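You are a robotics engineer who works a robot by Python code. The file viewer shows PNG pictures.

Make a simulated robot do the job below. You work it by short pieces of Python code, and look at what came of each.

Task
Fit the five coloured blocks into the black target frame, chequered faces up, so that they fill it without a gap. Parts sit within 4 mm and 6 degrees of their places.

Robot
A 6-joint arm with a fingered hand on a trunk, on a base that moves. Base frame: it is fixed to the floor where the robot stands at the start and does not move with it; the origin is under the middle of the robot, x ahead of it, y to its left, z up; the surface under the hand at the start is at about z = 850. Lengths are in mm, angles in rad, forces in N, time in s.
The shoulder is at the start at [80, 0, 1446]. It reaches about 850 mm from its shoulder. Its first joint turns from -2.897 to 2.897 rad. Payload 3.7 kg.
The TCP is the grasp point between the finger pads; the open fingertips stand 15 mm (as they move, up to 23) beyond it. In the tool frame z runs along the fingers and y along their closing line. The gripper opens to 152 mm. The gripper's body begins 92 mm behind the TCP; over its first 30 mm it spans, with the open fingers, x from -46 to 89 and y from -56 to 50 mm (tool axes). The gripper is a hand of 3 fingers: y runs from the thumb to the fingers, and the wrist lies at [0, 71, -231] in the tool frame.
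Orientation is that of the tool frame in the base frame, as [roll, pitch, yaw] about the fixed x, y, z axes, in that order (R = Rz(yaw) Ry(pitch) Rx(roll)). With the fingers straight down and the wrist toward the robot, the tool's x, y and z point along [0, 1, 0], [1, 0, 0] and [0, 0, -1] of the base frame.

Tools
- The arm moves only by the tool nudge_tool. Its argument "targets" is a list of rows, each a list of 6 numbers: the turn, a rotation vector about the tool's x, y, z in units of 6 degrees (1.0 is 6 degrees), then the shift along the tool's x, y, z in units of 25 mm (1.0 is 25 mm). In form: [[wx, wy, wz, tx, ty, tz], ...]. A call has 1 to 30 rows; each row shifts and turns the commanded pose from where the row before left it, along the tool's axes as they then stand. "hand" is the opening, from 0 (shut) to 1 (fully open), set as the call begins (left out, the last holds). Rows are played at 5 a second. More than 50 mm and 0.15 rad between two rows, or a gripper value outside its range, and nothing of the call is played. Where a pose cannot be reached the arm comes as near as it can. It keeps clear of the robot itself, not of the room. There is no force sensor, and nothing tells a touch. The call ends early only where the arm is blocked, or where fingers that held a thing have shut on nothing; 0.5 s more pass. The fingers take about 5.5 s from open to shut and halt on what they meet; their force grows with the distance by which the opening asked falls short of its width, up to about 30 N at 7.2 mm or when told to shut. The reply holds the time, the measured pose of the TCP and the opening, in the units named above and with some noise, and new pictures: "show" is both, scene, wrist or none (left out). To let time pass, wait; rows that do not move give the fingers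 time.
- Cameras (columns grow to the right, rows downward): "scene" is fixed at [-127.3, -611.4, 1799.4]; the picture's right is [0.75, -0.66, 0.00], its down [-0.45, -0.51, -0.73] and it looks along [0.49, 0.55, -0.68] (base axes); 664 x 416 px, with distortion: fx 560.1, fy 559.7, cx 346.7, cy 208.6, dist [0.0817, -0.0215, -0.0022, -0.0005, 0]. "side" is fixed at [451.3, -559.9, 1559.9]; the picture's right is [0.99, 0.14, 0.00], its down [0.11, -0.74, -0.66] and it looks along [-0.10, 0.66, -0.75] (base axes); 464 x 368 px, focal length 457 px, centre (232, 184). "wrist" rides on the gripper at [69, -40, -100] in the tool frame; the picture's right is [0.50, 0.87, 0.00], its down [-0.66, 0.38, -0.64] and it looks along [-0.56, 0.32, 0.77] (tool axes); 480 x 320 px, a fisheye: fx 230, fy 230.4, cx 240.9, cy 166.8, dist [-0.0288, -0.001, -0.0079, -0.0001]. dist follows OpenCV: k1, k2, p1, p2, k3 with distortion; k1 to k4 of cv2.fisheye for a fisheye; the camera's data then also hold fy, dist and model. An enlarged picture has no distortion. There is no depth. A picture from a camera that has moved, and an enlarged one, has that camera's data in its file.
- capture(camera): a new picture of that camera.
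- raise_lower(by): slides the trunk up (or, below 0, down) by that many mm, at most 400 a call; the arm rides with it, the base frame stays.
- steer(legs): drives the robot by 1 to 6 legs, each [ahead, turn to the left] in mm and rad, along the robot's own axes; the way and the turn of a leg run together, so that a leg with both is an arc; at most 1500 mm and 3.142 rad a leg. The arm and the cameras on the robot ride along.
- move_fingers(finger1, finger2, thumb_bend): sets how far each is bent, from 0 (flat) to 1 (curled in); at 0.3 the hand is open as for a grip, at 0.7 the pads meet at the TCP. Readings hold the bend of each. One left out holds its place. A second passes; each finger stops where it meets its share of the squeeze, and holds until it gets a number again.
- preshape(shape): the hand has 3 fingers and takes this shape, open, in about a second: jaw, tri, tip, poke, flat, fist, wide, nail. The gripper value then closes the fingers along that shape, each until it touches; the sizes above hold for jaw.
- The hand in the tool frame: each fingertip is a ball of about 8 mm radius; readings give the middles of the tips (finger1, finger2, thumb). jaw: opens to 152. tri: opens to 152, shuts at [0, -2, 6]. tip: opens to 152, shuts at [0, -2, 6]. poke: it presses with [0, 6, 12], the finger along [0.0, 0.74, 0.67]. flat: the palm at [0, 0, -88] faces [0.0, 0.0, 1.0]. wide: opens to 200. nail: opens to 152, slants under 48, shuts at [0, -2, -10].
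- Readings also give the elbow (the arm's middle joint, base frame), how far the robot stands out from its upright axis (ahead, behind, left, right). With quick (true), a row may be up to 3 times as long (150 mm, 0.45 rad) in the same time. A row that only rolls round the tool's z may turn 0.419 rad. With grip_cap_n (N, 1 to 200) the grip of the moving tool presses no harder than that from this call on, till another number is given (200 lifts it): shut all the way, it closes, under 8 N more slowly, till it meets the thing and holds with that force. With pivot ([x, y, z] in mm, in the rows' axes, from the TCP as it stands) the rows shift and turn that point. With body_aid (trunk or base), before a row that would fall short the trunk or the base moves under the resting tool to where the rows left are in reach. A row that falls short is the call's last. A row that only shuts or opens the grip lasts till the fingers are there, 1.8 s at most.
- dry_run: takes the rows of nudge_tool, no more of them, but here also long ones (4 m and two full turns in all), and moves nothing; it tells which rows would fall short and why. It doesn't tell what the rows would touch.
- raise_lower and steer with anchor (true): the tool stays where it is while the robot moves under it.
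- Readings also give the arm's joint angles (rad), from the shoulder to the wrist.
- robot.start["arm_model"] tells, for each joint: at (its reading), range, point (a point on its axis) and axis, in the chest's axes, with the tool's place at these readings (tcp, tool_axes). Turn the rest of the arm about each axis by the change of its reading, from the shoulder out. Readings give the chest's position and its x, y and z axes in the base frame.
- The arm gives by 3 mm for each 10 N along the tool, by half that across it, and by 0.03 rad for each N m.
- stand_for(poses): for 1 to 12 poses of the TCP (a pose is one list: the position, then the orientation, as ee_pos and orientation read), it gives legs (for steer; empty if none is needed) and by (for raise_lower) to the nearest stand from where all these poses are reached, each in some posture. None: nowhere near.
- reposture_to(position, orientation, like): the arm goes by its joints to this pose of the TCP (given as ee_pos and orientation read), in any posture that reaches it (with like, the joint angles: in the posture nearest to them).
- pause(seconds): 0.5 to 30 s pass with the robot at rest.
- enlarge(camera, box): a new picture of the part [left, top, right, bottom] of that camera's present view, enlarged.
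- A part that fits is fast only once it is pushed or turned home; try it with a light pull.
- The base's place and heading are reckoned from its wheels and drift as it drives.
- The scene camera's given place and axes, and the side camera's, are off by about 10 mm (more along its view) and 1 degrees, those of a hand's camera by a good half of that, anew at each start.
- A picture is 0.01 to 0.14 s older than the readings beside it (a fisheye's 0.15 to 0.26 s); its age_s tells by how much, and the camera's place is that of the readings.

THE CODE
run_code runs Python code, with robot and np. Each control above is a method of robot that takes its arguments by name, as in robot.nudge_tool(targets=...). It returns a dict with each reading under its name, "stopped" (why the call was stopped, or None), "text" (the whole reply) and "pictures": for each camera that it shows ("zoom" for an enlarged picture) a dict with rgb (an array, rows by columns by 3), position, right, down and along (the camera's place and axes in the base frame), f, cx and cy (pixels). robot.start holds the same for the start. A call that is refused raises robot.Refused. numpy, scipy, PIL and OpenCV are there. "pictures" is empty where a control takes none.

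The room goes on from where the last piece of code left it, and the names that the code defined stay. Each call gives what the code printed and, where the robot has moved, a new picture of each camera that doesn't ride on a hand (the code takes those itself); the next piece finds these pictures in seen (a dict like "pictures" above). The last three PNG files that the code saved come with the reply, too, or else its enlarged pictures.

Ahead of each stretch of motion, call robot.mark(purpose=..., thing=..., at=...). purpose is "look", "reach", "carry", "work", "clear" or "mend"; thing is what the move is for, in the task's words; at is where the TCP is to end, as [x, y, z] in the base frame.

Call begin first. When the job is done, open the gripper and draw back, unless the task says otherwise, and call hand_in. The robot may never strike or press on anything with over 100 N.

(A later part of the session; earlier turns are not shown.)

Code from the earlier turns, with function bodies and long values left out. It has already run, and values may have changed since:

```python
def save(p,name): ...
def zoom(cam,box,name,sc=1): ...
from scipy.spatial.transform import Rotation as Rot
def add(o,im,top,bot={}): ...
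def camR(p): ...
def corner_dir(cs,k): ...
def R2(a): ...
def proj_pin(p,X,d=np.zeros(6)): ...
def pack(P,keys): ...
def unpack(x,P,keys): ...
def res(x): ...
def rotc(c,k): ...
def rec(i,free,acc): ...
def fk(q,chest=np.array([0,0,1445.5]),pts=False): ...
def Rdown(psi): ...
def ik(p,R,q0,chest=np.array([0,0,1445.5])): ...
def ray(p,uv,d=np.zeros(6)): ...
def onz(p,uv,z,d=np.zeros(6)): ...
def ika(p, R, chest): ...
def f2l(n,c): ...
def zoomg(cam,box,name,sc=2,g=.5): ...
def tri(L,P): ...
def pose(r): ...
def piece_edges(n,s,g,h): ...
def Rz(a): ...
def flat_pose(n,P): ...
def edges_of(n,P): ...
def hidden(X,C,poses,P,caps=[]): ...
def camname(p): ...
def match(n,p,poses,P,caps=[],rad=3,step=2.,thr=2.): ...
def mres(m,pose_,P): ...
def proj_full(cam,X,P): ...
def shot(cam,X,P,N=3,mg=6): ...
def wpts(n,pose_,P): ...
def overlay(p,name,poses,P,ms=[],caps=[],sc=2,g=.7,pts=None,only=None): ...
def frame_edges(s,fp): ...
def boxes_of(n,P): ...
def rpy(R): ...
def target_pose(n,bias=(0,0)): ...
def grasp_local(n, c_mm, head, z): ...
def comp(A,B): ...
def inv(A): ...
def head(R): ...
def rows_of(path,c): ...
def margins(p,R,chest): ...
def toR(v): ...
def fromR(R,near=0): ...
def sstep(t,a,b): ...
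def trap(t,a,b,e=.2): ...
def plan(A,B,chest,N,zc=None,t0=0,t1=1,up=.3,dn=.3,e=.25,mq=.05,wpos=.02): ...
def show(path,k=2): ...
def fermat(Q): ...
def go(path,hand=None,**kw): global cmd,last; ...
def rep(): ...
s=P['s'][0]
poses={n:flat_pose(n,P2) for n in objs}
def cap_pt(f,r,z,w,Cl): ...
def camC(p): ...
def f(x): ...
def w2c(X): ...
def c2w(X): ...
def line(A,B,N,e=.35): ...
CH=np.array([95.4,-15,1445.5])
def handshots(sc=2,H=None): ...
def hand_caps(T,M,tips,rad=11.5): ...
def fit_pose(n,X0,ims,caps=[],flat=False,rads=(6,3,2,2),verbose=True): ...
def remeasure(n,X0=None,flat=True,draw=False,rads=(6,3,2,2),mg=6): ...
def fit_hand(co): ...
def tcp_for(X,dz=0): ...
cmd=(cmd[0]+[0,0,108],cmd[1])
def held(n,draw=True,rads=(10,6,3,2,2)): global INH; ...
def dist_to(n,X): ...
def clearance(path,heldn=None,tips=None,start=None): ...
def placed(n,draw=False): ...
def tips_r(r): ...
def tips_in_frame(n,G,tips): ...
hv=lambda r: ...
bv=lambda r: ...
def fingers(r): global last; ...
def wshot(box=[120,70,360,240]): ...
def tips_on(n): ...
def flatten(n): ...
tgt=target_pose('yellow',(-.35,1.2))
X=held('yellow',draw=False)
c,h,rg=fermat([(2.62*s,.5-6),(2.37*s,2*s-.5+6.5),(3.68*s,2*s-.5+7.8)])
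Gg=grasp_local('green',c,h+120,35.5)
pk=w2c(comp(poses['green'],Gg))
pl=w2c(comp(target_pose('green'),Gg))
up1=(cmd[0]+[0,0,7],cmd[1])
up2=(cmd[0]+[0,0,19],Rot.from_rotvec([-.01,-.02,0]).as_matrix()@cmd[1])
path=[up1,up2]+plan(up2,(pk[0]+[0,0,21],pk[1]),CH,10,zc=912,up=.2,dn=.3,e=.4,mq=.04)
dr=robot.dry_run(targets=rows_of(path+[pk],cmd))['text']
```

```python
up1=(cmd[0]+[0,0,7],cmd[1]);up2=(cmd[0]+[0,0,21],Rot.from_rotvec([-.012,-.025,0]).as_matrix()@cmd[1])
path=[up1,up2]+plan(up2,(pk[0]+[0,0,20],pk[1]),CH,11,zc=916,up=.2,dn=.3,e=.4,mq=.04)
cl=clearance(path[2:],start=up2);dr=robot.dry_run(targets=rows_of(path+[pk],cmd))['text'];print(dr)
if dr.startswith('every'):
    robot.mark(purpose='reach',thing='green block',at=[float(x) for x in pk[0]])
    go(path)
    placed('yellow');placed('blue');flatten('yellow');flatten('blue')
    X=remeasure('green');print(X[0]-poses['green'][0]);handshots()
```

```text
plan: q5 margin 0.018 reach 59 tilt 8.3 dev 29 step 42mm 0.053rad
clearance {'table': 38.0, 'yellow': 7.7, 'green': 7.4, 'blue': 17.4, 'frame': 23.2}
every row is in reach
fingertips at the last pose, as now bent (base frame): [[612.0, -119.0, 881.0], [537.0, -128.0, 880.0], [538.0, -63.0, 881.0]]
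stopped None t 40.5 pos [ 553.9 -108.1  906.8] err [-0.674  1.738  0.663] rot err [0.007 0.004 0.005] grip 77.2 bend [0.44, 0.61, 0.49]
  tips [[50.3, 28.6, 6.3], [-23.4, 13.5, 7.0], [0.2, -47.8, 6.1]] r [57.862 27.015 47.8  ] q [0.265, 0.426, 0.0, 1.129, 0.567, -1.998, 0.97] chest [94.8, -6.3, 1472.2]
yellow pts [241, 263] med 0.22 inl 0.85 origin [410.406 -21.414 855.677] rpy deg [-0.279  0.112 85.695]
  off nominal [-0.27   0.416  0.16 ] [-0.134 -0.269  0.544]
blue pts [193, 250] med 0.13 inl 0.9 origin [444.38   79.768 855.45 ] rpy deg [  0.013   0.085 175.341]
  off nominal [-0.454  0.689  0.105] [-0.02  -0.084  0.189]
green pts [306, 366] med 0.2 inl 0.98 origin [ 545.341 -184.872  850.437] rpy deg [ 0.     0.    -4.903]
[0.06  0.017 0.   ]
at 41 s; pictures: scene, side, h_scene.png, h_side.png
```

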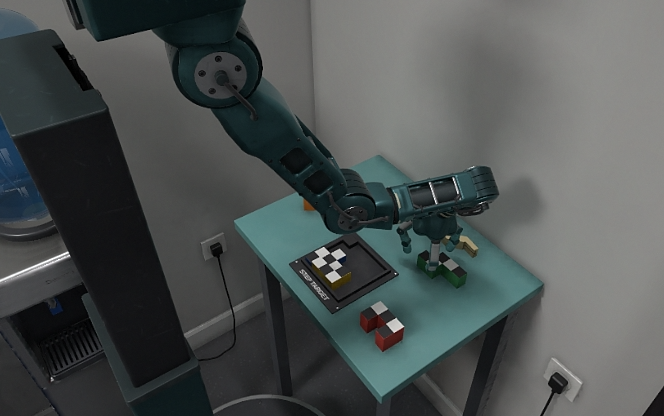

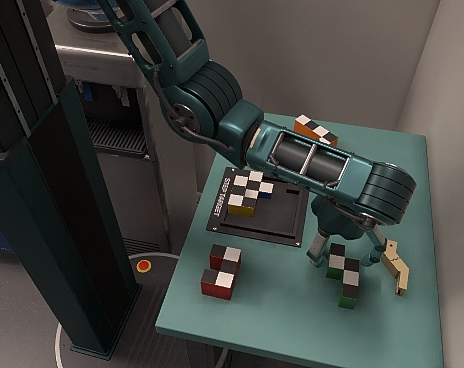

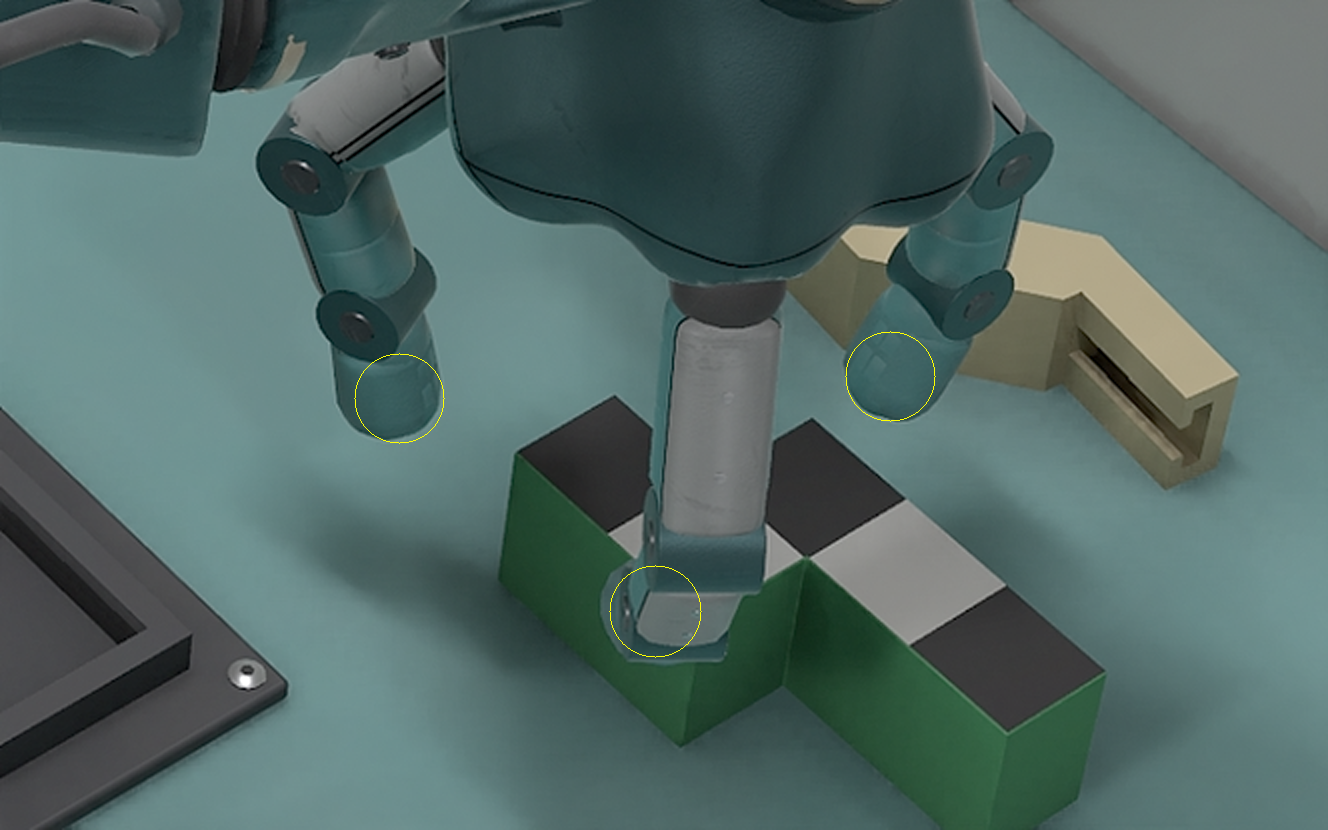

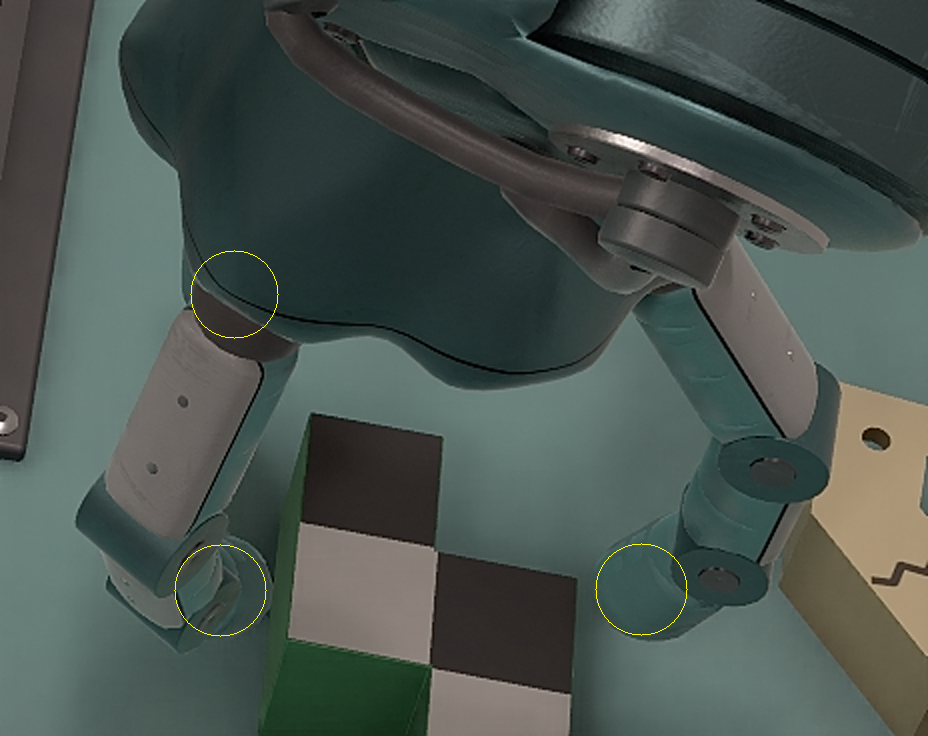

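```python
fingers([62,22,34])
cl=clearance(line(cmd,pk,3));X=remeasure('green')
if cl['green']>1.5 and np.linalg.norm(X[0]-poses['green'][0])<1:
    go(line(cmd,pk,3))
    X=remeasure('green')
    if np.linalg.norm(X[0]-poses['green'][0])<2:
        fingers([51,13.3,22.7])
        poses['green']=remeasure('green',flat=False)
tips_on('green');handshots();wshot()
```

```text
stopped None t 41.4 pos [ 553.7 -107.9  906.7] err [-0.874  1.938  0.563] rot err [0.005 0.003 0.004] grip 71.4 bend [0.41, 0.62, 0.56]
  tips [[55.2, 32.6, 6.0], [-21.1, 11.7, 7.1], [-0.3, -36.0, 6.2]] r [64.108 24.127 36.001] q [0.264, 0.422, 0.0, 1.133, 0.565, -1.998, 0.972] chest [94.8, -5.9, 1472.1]
clearance {'table': 19.1, 'green': 3.1}
green pts [307, 359] med 0.19 inl 0.98 origin [ 545.336 -184.873  850.437] rpy deg [ 0.     0.    -4.901]
stopped None t 42.5 pos [ 553.5 -108.3  886.4] err [-1.074  1.538  0.263] rot err [0.005 0.002 0.003] grip 71.4 bend [0.41, 0.62, 0.56]
  tips [[55.2, 32.6, 6.0], [-21.1, 11.7, 7.1], [0.2, -34.4, 6.3]] r [64.108 24.127 34.401] q [0.265, 0.442, 0.0, 1.028, 0.546, -1.925, 0.922] chest [94.7, -6.0, 1472.1]
green pts [267, 327] med 0.19 inl 0.97 origin [ 545.339 -184.875  850.437] rpy deg [ 0.     0.    -4.897]
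stopped None t 43.7 pos [ 553.7 -108.3  886.3] err [-0.874  1.538  0.163] rot err [0.005 0.002 0.004] grip 54.0 bend [0.46, 0.67, 0.62]
  tips [[46.8, 27.2, 6.3], [-11.6, 7.3, 6.4], [0.4, -23.3, 5.0]] r [54.13  13.706 23.303] q [0.265, 0.44, 0.0, 1.028, 0.546, -1.923, 0.92] chest [94.9, -6.1, 1472.1]
green pts [229, 282] med 0.15 inl 0.99 origin [ 542.486 -182.06   851.632] rpy deg [-0.13   1.37  -6.935]
tips on block [[67.2, -4.7, 29.5], [59.2, 56.5, 27.9], [91.9, 59.3, 29.3]]
at 44 s; pictures: scene, side, h_scene.png, h_side.png, a.png
```

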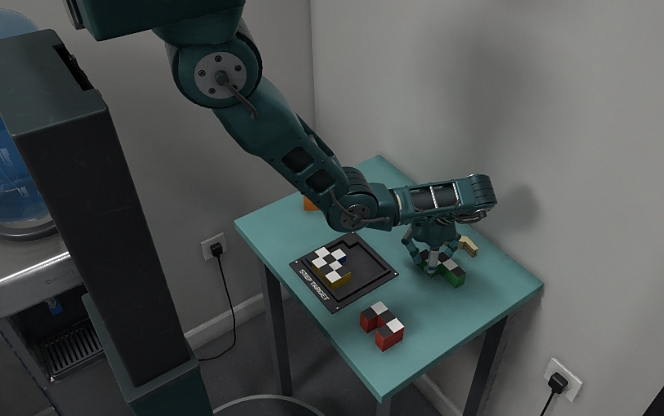

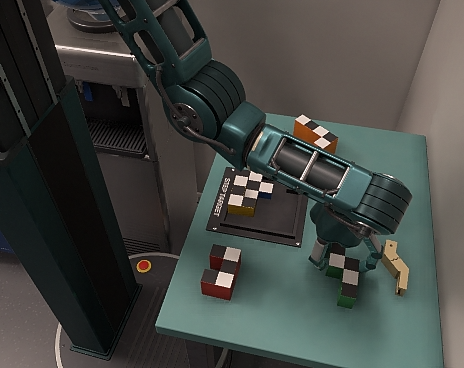

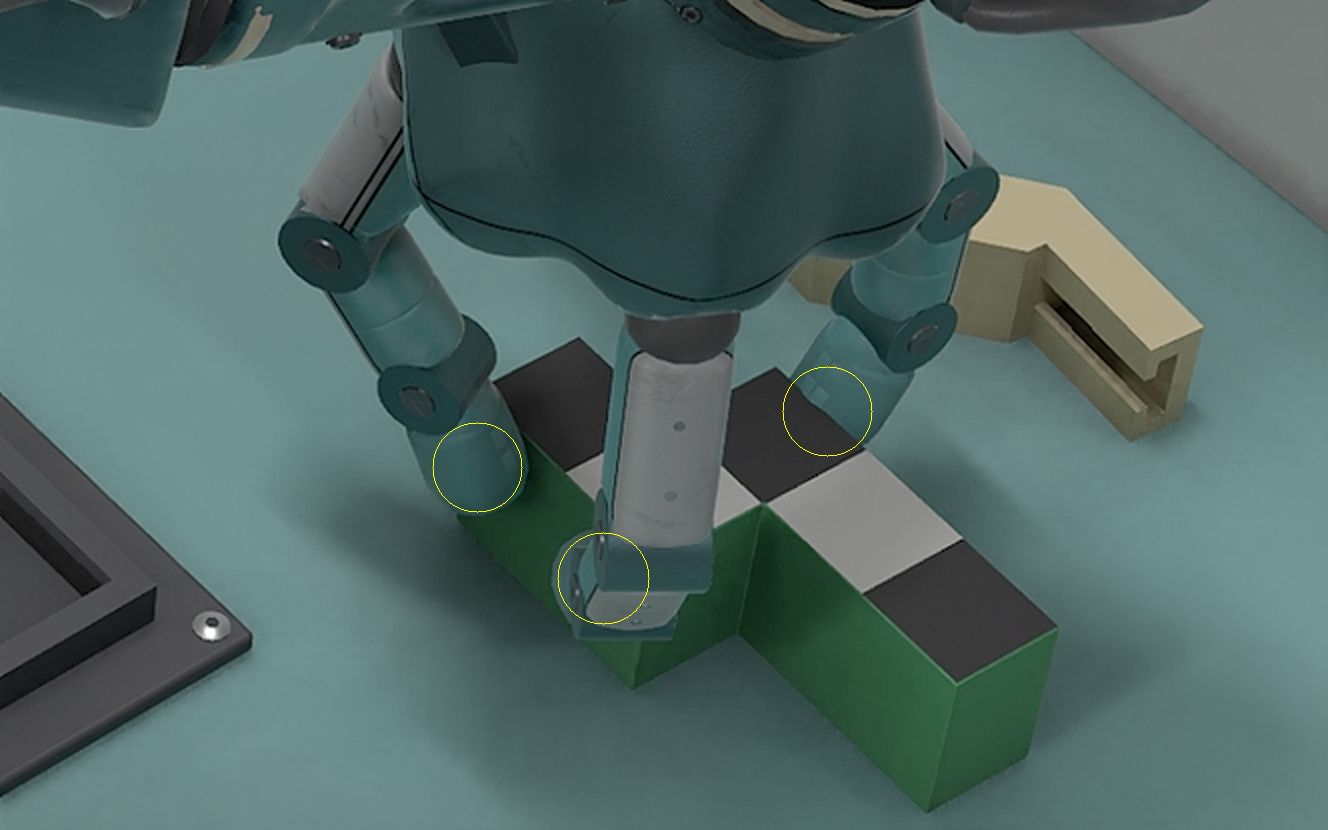

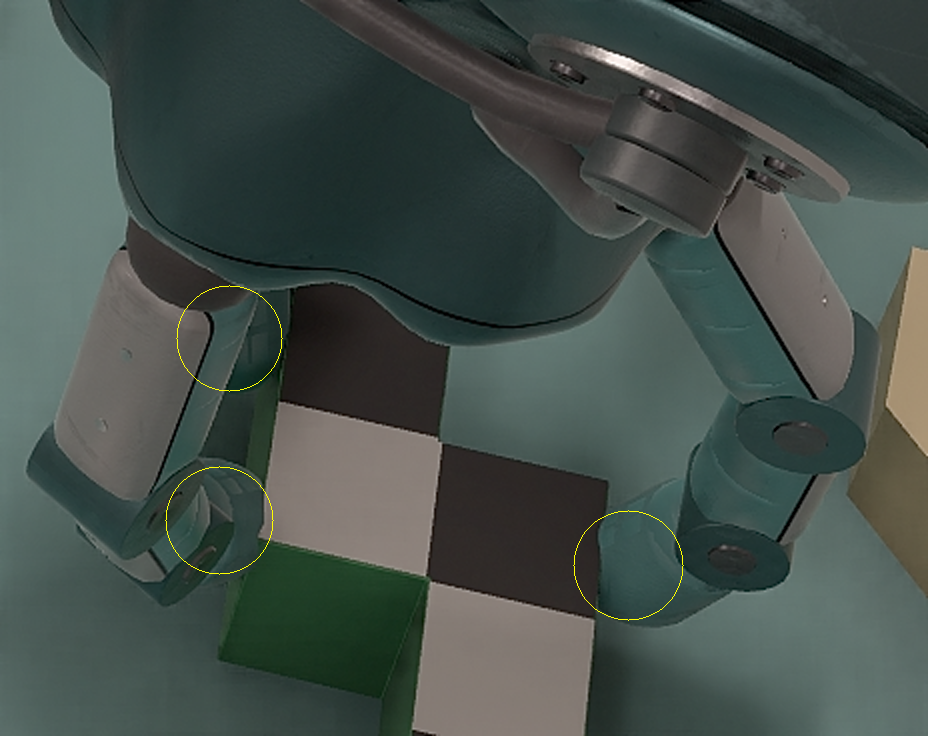

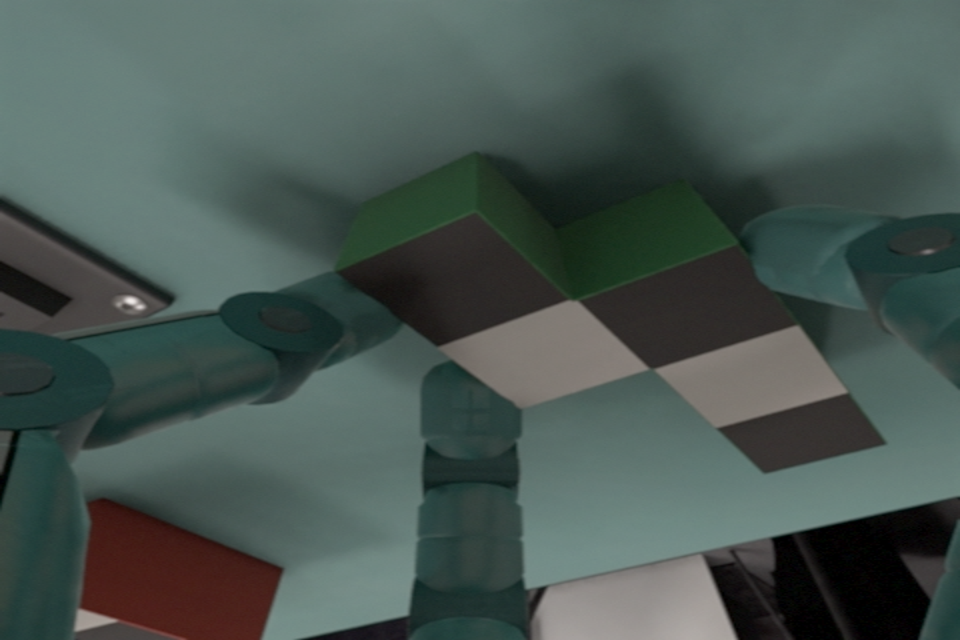

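```python
tgt=target_pose('green',(0,0));INH=comp(inv(c2w(cmd)),poses['green'])
robot.mark(purpose='carry',thing='green block',at=[float(x) for x in tcp_for(tgt)[0]])
go(line(cmd,(cmd[0]+[-2,2,20],Rz(-.05)@cmd[1]),3));held('green');tips_on('green')
Bh=tcp_for(target_pose('green',(4,-3)),15)
path=plan(cmd,Bh,CH,17,zc=927,t0=0,t1=.88,up=.3,dn=.35,e=.3,mq=.03);show(path)
cl=clearance(path,'green');dr=robot.dry_run(targets=rows_of(path+[tcp_for(tgt)],cmd))['text'];print(dr)
```

```text
stopped None t 44.8 pos [ 553.  -105.7  906.9] err [0.426 2.138 0.763] rot err [0.004 0.003 0.005] grip 54.3 bend [0.46, 0.66, 0.62]
  tips [[46.8, 27.2, 6.3], [-13.7, 7.9, 5.2], [0.5, -23.8, 5.9]] r [54.13  15.815 23.805] q [0.265, 0.407, 0.0, 1.164, 0.585, -1.984, 1.025] chest [95.1, -6.0, 1472.1]
green pts [244, 283] med 0.18 inl 0.98 origin [ 537.548 -180.605  872.767] rpy deg [-1.746  0.55  -8.583]
  vs predicted [-0.508 -0.454  0.005] [-1.718 -0.549  1.244]
  vs target (frame axes) [169.541 -92.165  15.541] [-0.716  1.884 86.266]
tips on block [[66.3, -5.8, 29.5], [58.1, 57.2, 29.7], [92.9, 57.8, 30.1]]
plan: q5 margin 0.030 reach 63 tilt 2.0 dev 1 step 15mm 0.144rad
[ 551. -107.  908.] [-75.   0.  -0.]
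[542. -97. 919.] [-82.  -0.  -0.]
[523. -80. 927.] [-96.  -0.  -1.]
[500. -60. 927.] [-113.   -0.   -1.]
[477. -40. 927.] [-129.   -0.   -1.]
[455. -20. 927.] [-146.   -1.   -2.]
[440.  -7. 922.] [-156.   -1.   -2.]
[435.  -3. 911.] [-160.   -1.   -2.]
[435.  -3. 906.] [-160.   -1.   -2.]
clearance {'yellow': 11.0, 'blue': 17.8, 'frame': 25.3, 'h-table': 19.9, 'h-red': 29.1, 'h-yellow': 4.5, 'h-blue': 7.4, 'h-frame': 5.1}
every row is in reach
fingertips at the last pose, as now bent (base frame): [[422.0, -52.0, 886.0], [419.0, 12.0, 886.0], [454.0, 10.0, 887.0]]
at 45 s; pictures: scene, side, m_scene.png, m_side.png
```

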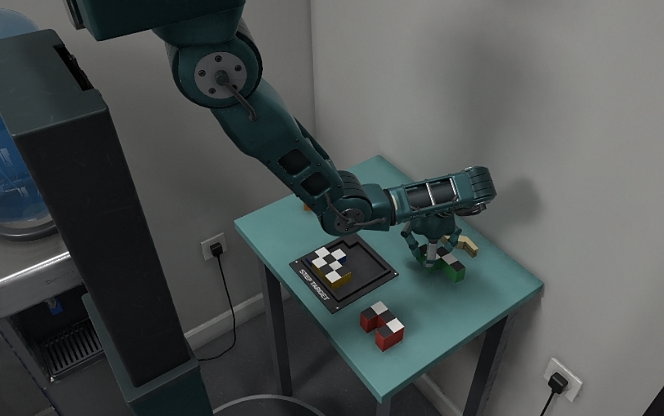

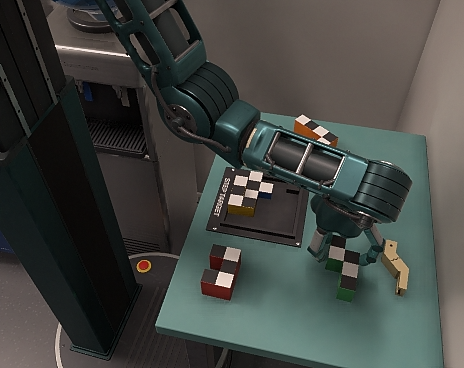

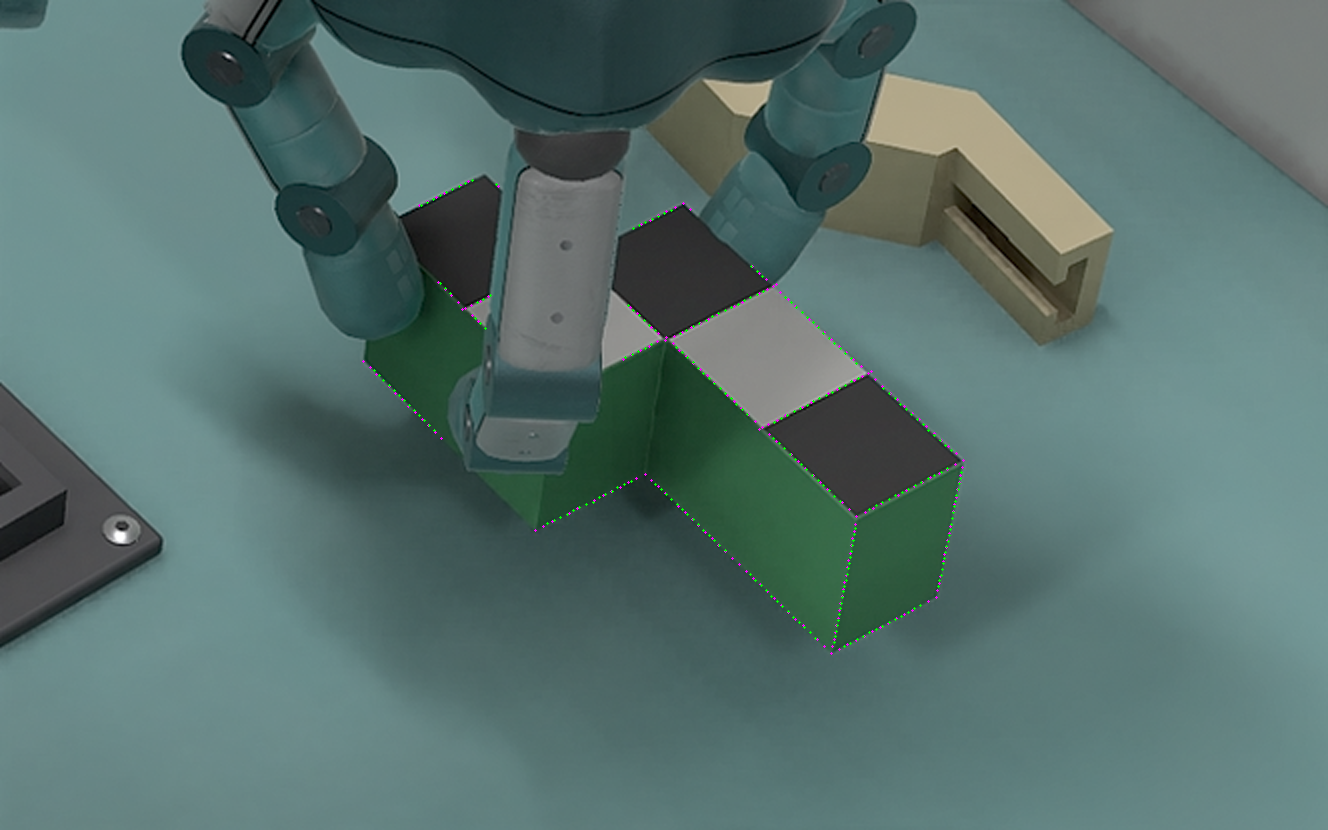

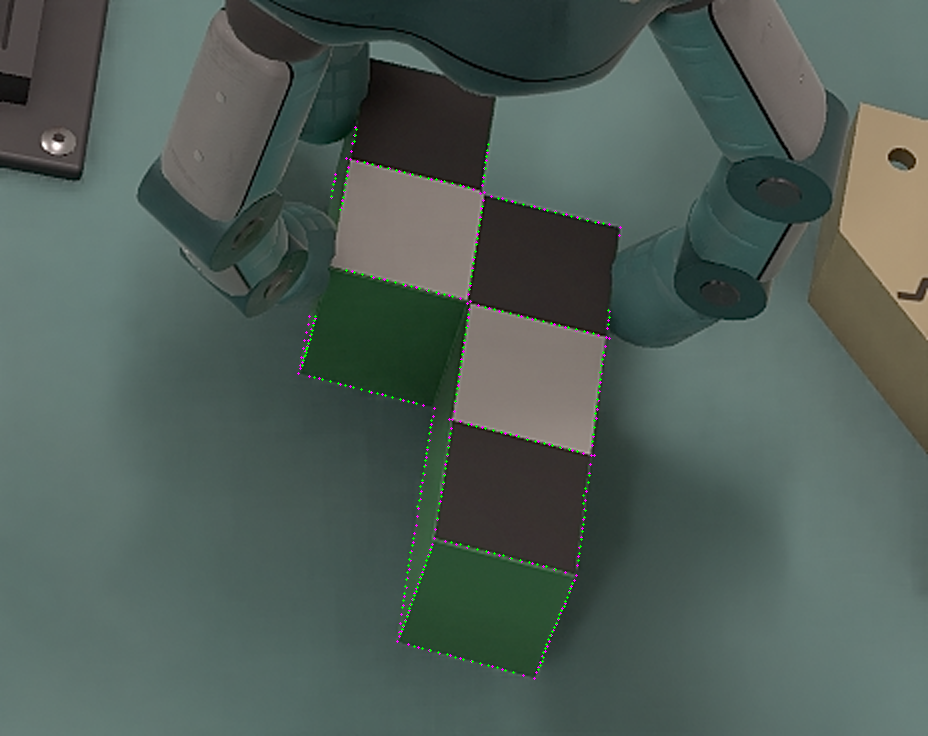

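```python
Bh=tcp_for(target_pose('green',(4,-4)),16)
path=plan(cmd,Bh,CH,17,zc=927,t0=0,t1=.88,up=.3,dn=.35,e=.3,mq=.03)
go(path);held('green');tips_on('green')
```

```text
plan: q5 margin 0.030 reach 63 tilt 2.0 dev 1 step 15mm 0.144rad
stopped None t 48.4 pos [435.1  -3.1 908.1] err [-0.186  0.564  1.222] rot err [0.002 0.002 0.004] grip 54.0 bend [0.46, 0.66, 0.62]
  tips [[46.8, 27.2, 6.3], [-13.7, 7.9, 5.2], [0.5, -23.8, 5.9]] r [54.13  15.815 23.805] q [-0.059, -0.33, 0.0, 2.026, 0.3, -1.031, 2.656] chest [94.8, -6.0, 1472.1]
green pts [262, 294] med 0.18 inl 0.87 origin [364.392   3.177 870.945] rpy deg [  0.129  -0.273 -94.984]
  vs predicted [-0.218 -0.672 -0.093] [-0.283 -0.105 -0.135]
  vs target (frame axes) [ 3.84  -4.688 15.907] [-0.283 -0.105 -0.135]
tips on block [[66.6, -5.2, 29.4], [58.3, 57.8, 30.0], [93.0, 58.4, 30.2]]
at 48 s; pictures: scene, side, m_scene.png, m_side.png
```

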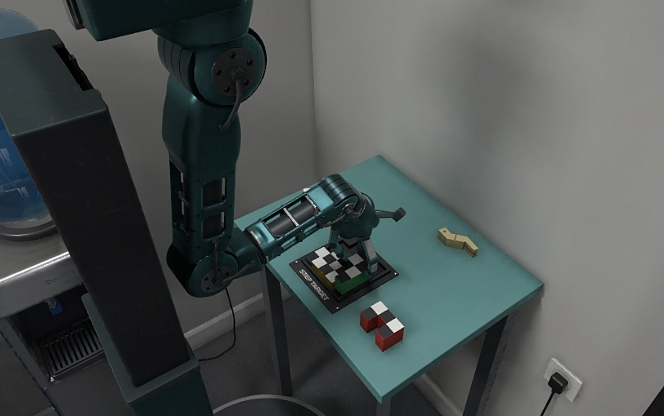

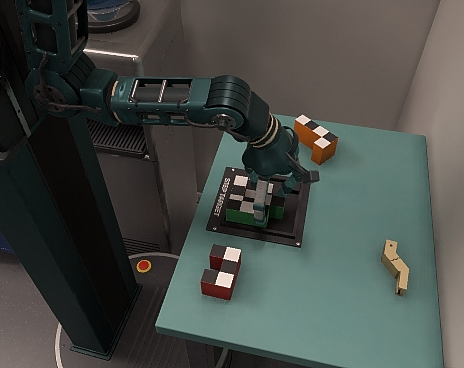

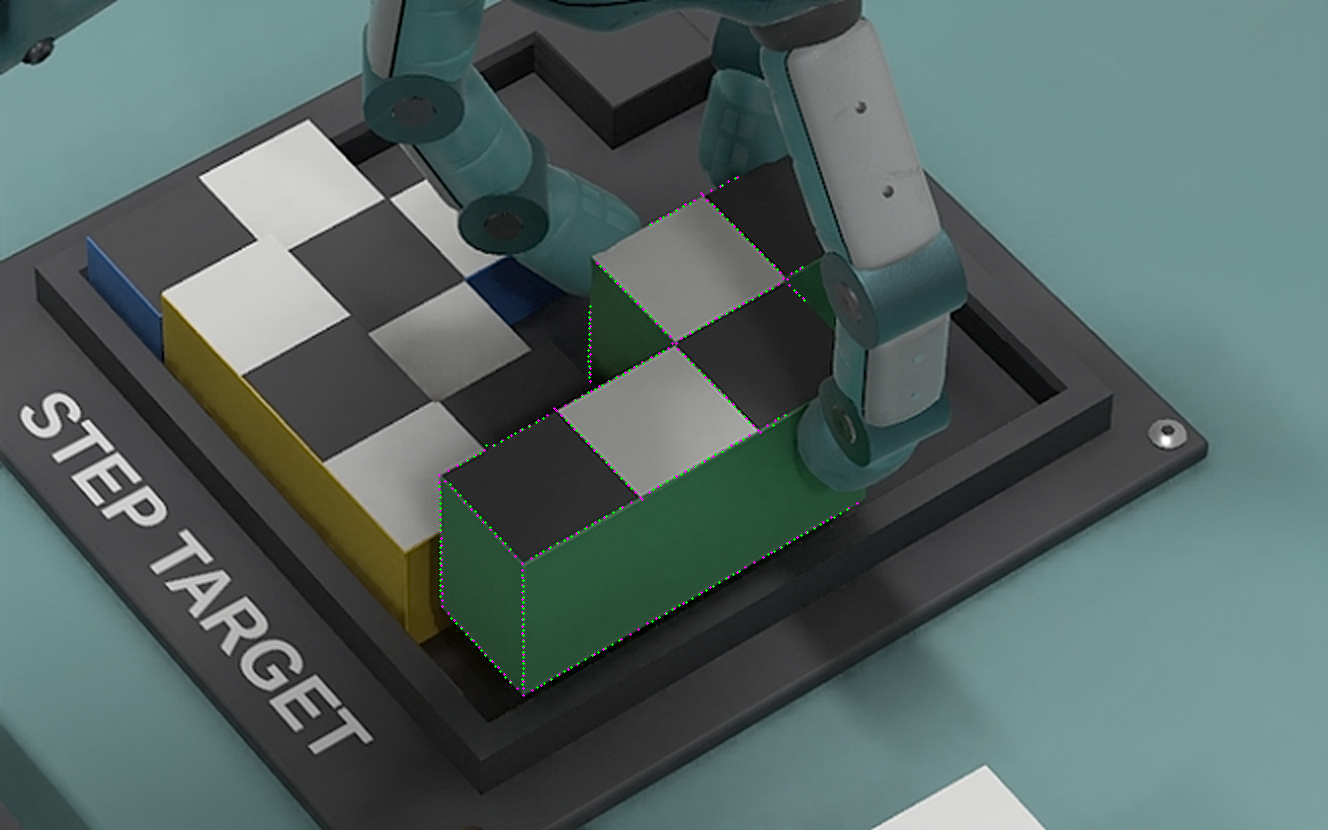

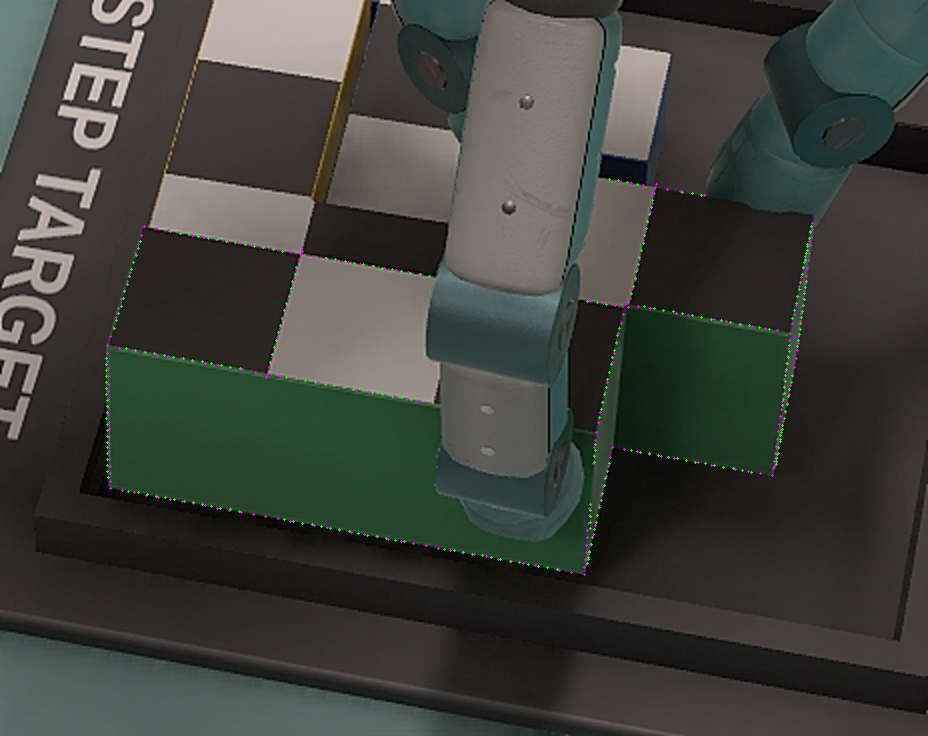

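```python
tp_=lambda n,x,y,z: tcp_for(target_pose(n,(x,y)),z)
go([tp_('green',2.5,-2,15),tp_('green',1,.6,12.5),tp_('green',.8,.7,9.5),tp_('green',.6,.4,6),tp_('green',.6,.3,4)]);held('green');tips_on('green')
```

```text
stopped None t 49.7 pos [432.7   2.3 896.5] err [0.212 0.851 1.444] rot err [-0.002  0.001  0.004] grip 54.0 bend [0.46, 0.66, 0.62]
  tips [[46.8, 27.2, 6.3], [-13.7, 7.9, 5.2], [0.5, -23.8, 5.9]] r [54.13  15.815 23.805] q [-0.087, -0.337, 0.0, 1.988, 0.288, -0.983, 2.672] chest [94.8, -6.0, 1472.1]
green pts [201, 254] med 0.15 inl 0.86 origin [361.749   8.276 859.719] rpy deg [  0.137  -0.353 -95.008]
  vs predicted [ 0.149 -0.167  0.729] [-0.363 -0.106 -0.159]
  vs target (frame axes) [0.763 0.146 4.729] [-0.363 -0.106 -0.159]
tips on block [[66.6, -5.2, 28.5], [58.1, 57.7, 29.4], [92.8, 58.5, 29.6]]
at 50 s; pictures: scene, side, m_scene.png, m_side.png
```

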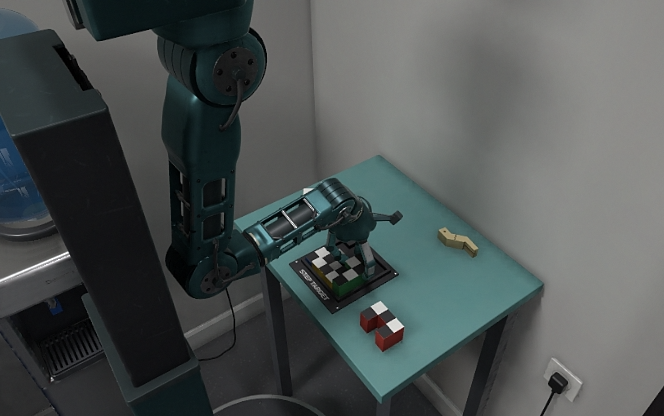

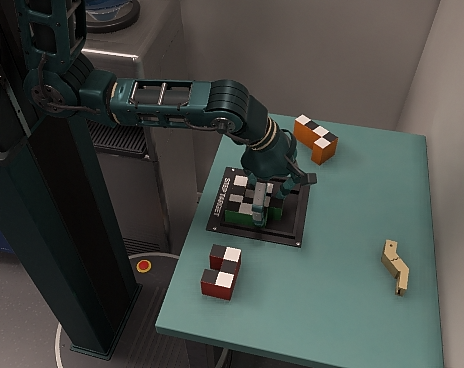

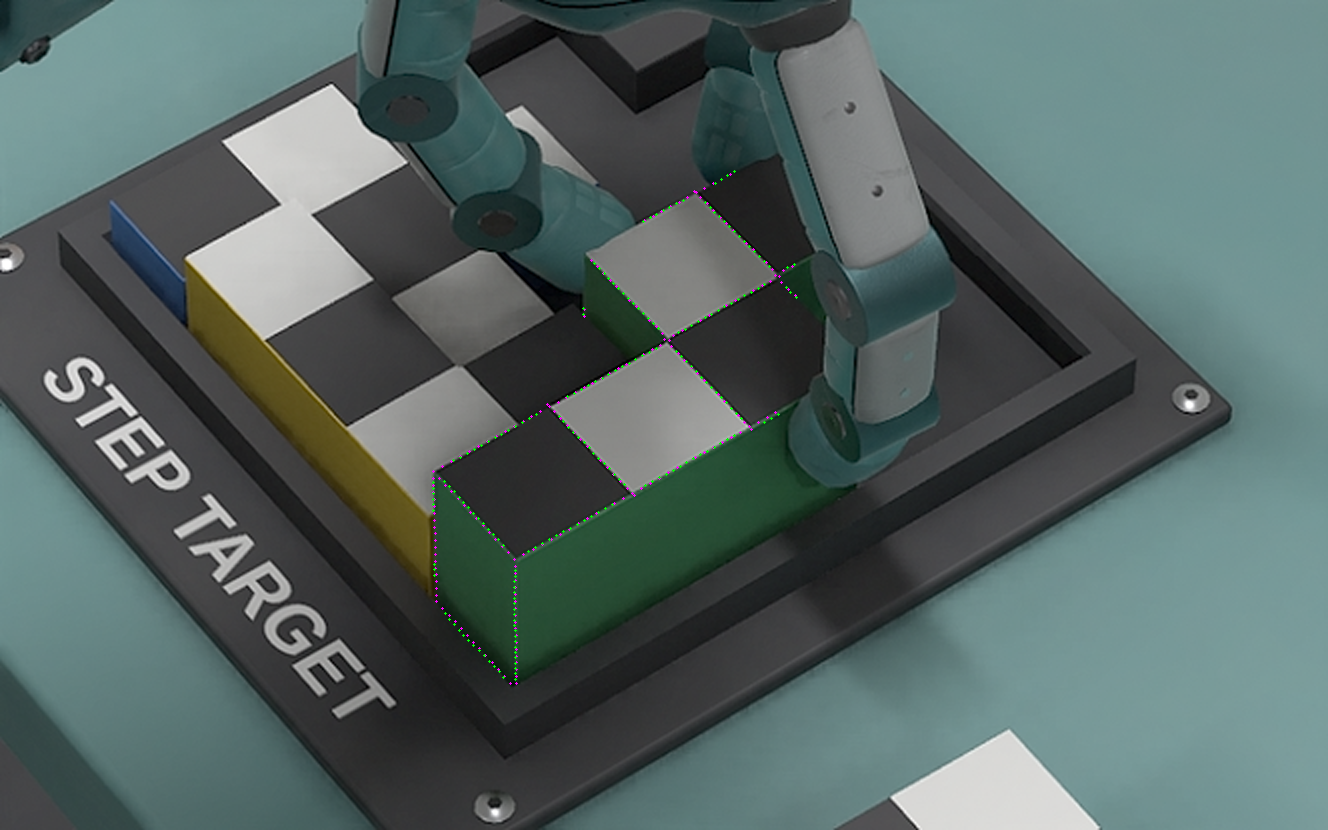

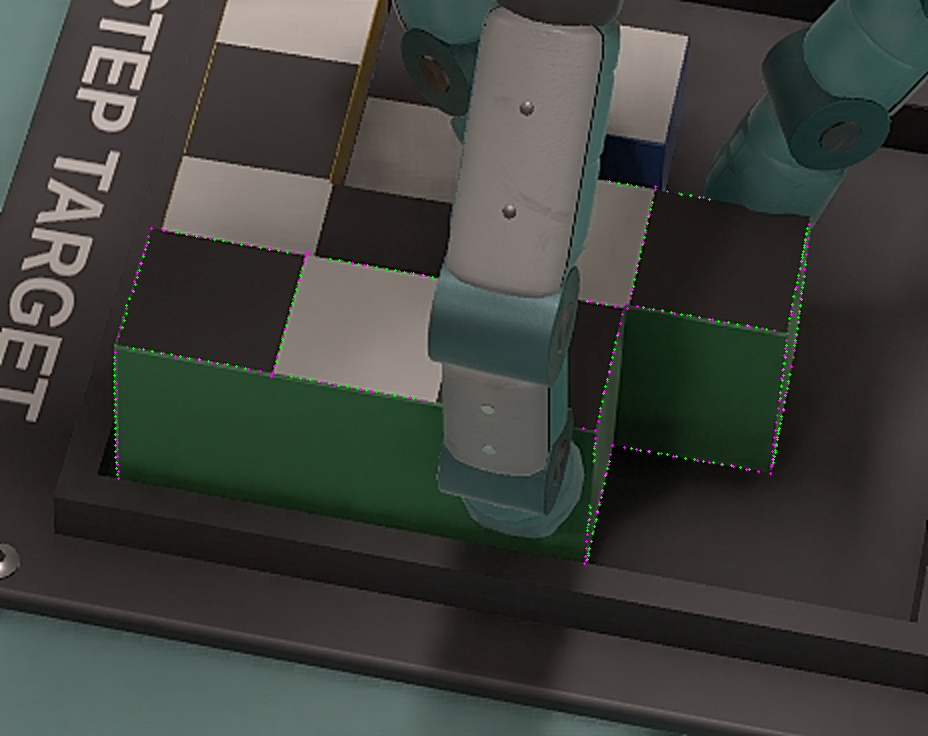

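```python
tgt=target_pose('green',(-.1,-.3))
go(line(cmd,tcp_for(tgt,-.3),2));X=held('green')
if X[0][2]-tgt[0][2]<1.3:
    robot.mark(purpose='clear',thing='green block',at=[float(x) for x in cmd[0]+[0,0,25]])
    fingers([61,20,32]);placed('green',True)
```

```text
stopped None t 50.5 pos [431.    2.  892.2] err [-0.588  1.092  2.055] rot err [-0.001  0.002  0.002] grip 54.0 bend [0.46, 0.66, 0.62]
  tips [[46.8, 27.2, 6.3], [-13.7, 7.9, 5.2], [0.5, -23.8, 5.9]] r [54.13  15.815 23.805] q [-0.077, -0.335, 0.0, 1.97, 0.304, -0.976, 2.656] chest [94.8, -6.0, 1472.2]
green pts [193, 242] med 0.15 inl 0.84 origin [360.633   7.946 855.146] rpy deg [  0.276  -0.199 -95.058]
  vs predicted [-0.247 -0.004  0.511] [-0.222 -0.258 -0.209]
  vs target (frame axes) [-0.246 -0.025  0.211] [-0.222 -0.258 -0.209]
stopped None t 51.6 pos [431.    2.1 892.3] err [-0.588  1.192  2.155] rot err [-0.003  0.005  0.   ] grip 69.0 bend [0.42, 0.63, 0.56]
  tips [[54.0, 30.7, 6.1], [-18.7, 11.5, 6.5], [-0.2, -34.2, 5.8]] r [62.117 21.953 34.201] q [-0.079, -0.335, 0.0, 1.97, 0.302, -0.976, 2.658] chest [94.8, -5.9, 1472.1]
green pts [204, 258] med 0.15 inl 0.88 origin [360.004   7.244 854.768] rpy deg [  0.337  -0.355 -94.303]
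  off nominal [-0.541 -0.358 -0.03 ] [-0.381 -0.308  0.546]
at 52 s; pictures: scene, side, m_scene.png, m_side.png
```

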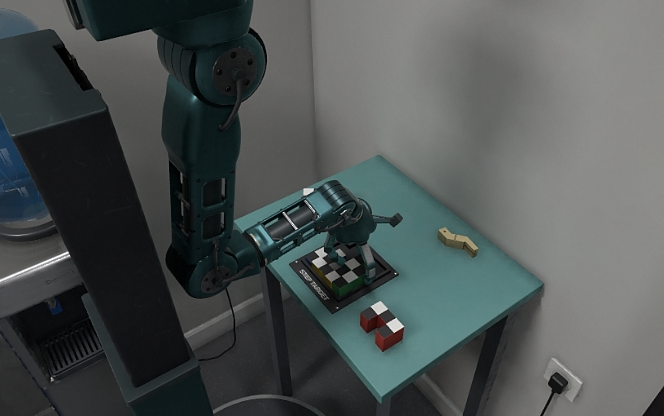

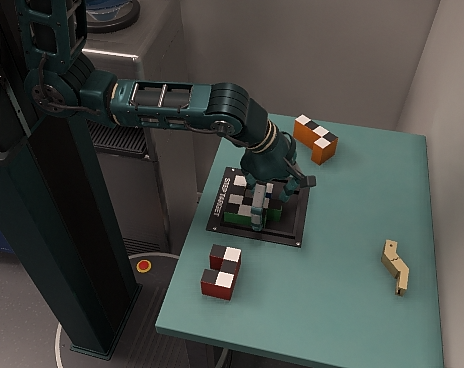

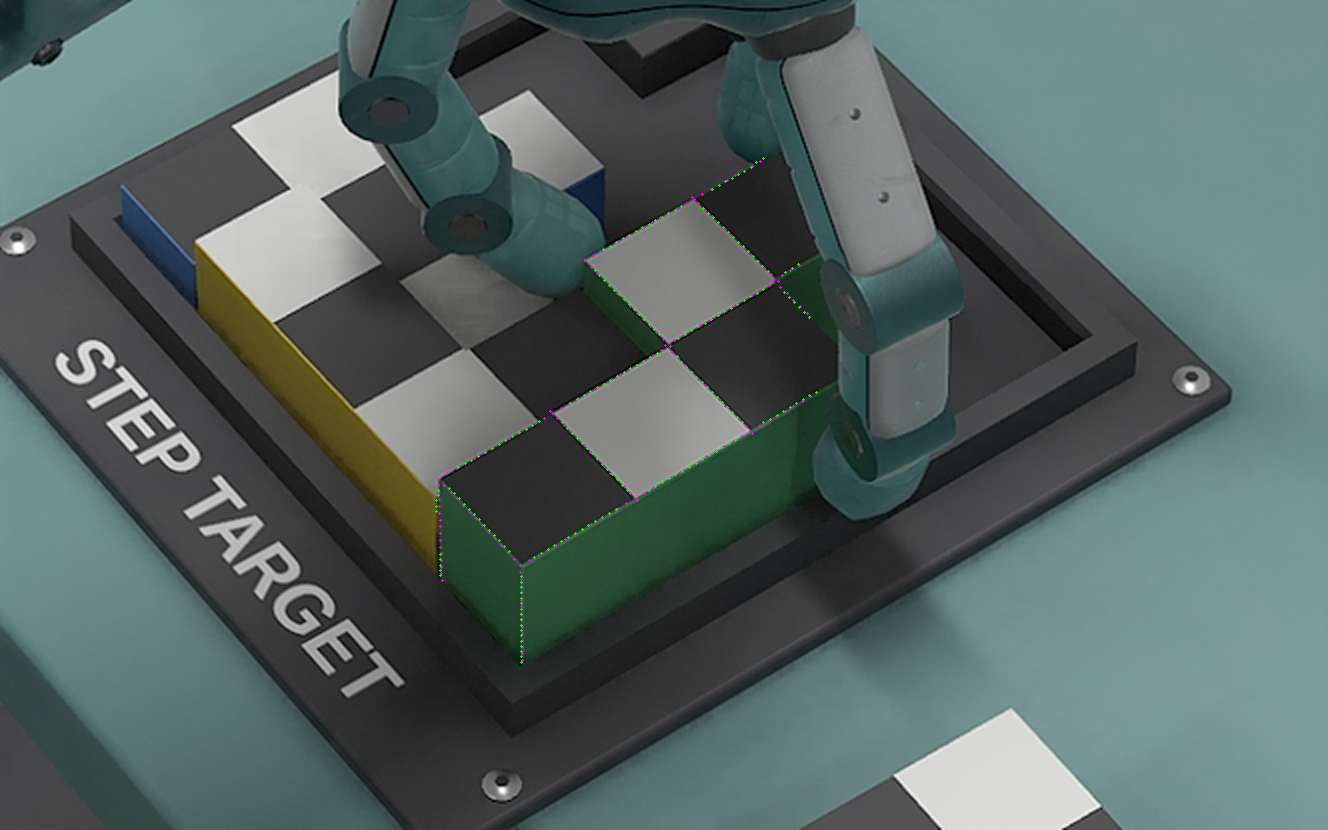

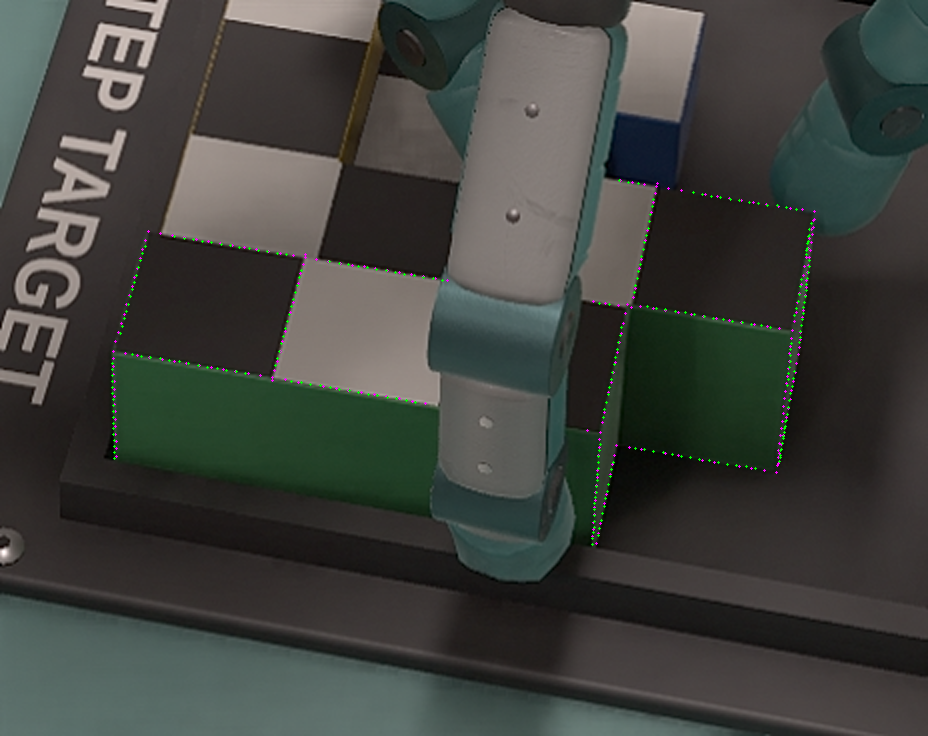

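```python
flatten('green');X=remeasure('red');print(X[0]-poses['red'][0]);poses['red']=X
Gr=grasp_local('red',(3.5*s+6.85,3.5*s),-120,40)
pk=w2c(comp(poses['red'],Gr));print(pk[0],head(pk[1]),[(d,round(float(ika(pk[0]+[0,0,d],pk[1],CH)[1]),3)) for d in(0,25,40)])
pl=w2c(comp(target_pose('red'),Gr));clearance([pl],tips=tips_r([25]*3),start=pl);clearance([pl],tips=tips_r([35]*3),start=pl)
up=line(cmd,(cmd[0]+[0,0,22],cmd[1]),2)
path=plan(up[-1],(pk[0]+[0,0,25],pk[1]),CH,10,zc=923,up=.25,dn=.3,e=.4,mq=.04)
cl=clearance(path,start=up[-1]);dr=robot.dry_run(targets=rows_of(up+path+[pk],cmd))['text'];print(dr)
if dr.startswith('every') and min(cl.values())>3:
    go(up)
    robot.mark(purpose='reach',thing='red block',at=[float(x) for x in pk[0]])
    go(path,hand=hv(35.5))
    X=remeasure('red');print(X[0]-poses['red'][0]);handshots();wshot()
```

```text
red pts [414, 393] med 0.18 inl 0.85 origin [ 339.018 -195.591  850.437] rpy deg [ 0.     0.    -6.339]
[-0.006  0.002  0.   ]
[ 389.128 -159.824  890.637] -126.56760910416311 [(0, 0.215), (25, 0.143), (40, 0.101)]
clearance {'table': 29.6, 'yellow': 25.9, 'green': 7.3, 'blue': 4.7, 'frame': 14.8}
clearance {'table': 29.6, 'yellow': 22.6, 'green': 6.4, 'blue': 4.7, 'frame': 14.8}
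plan: q5 margin 0.143 reach 186 tilt 1.6 dev 0 step 28mm 0.097rad
clearance {'red': 5.6, 'yellow': 15.3, 'green': 8.0, 'blue': 22.3, 'frame': 33.8}
every row is in reach
fingertips at the last pose, as now bent (base frame): [[414.0, -216.0, 886.0], [367.0, -157.0, 886.0], [409.0, -133.0, 886.0]]
stopped None t 52.4 pos [429.8   1.7 913.3] err [-1.788  0.792  1.155] rot err [-0.002  0.005  0.002] grip 68.8 bend [0.42, 0.63, 0.57]
  tips [[54.0, 30.7, 6.1], [-18.7, 11.5, 6.5], [-0.1, -33.1, 5.6]] r [62.117 21.953 33.1  ] q [-0.075, -0.339, 0.0, 2.054, 0.29, -1.052, 2.683] chest [94.7, -6.0, 1472.1]
stopped None t 54.8 pos [ 389.3 -159.4  917.3] err [0.172 0.424 1.663] rot err [0.001 0.007 0.005] grip 53.4 bend [0.56, 0.56, 0.56]
  tips [[31.3, 17.9, 6.4], [-30.3, 16.3, 6.6], [0.5, -36.1, 6.1]] r [36.057 34.406 36.103] q [0.744, -0.094, 0.0, 1.868, 0.714, -1.874, 1.532] chest [94.9, -6.1, 1472.1]
red pts [350, 233] med 0.18 inl 0.89 origin [ 339.014 -195.562  850.437] rpy deg [ 0.     0.    -6.336]
[-0.004  0.029  0.   ]
at 55 s; pictures: scene, side, h_scene.png, h_side.png, a.png
```

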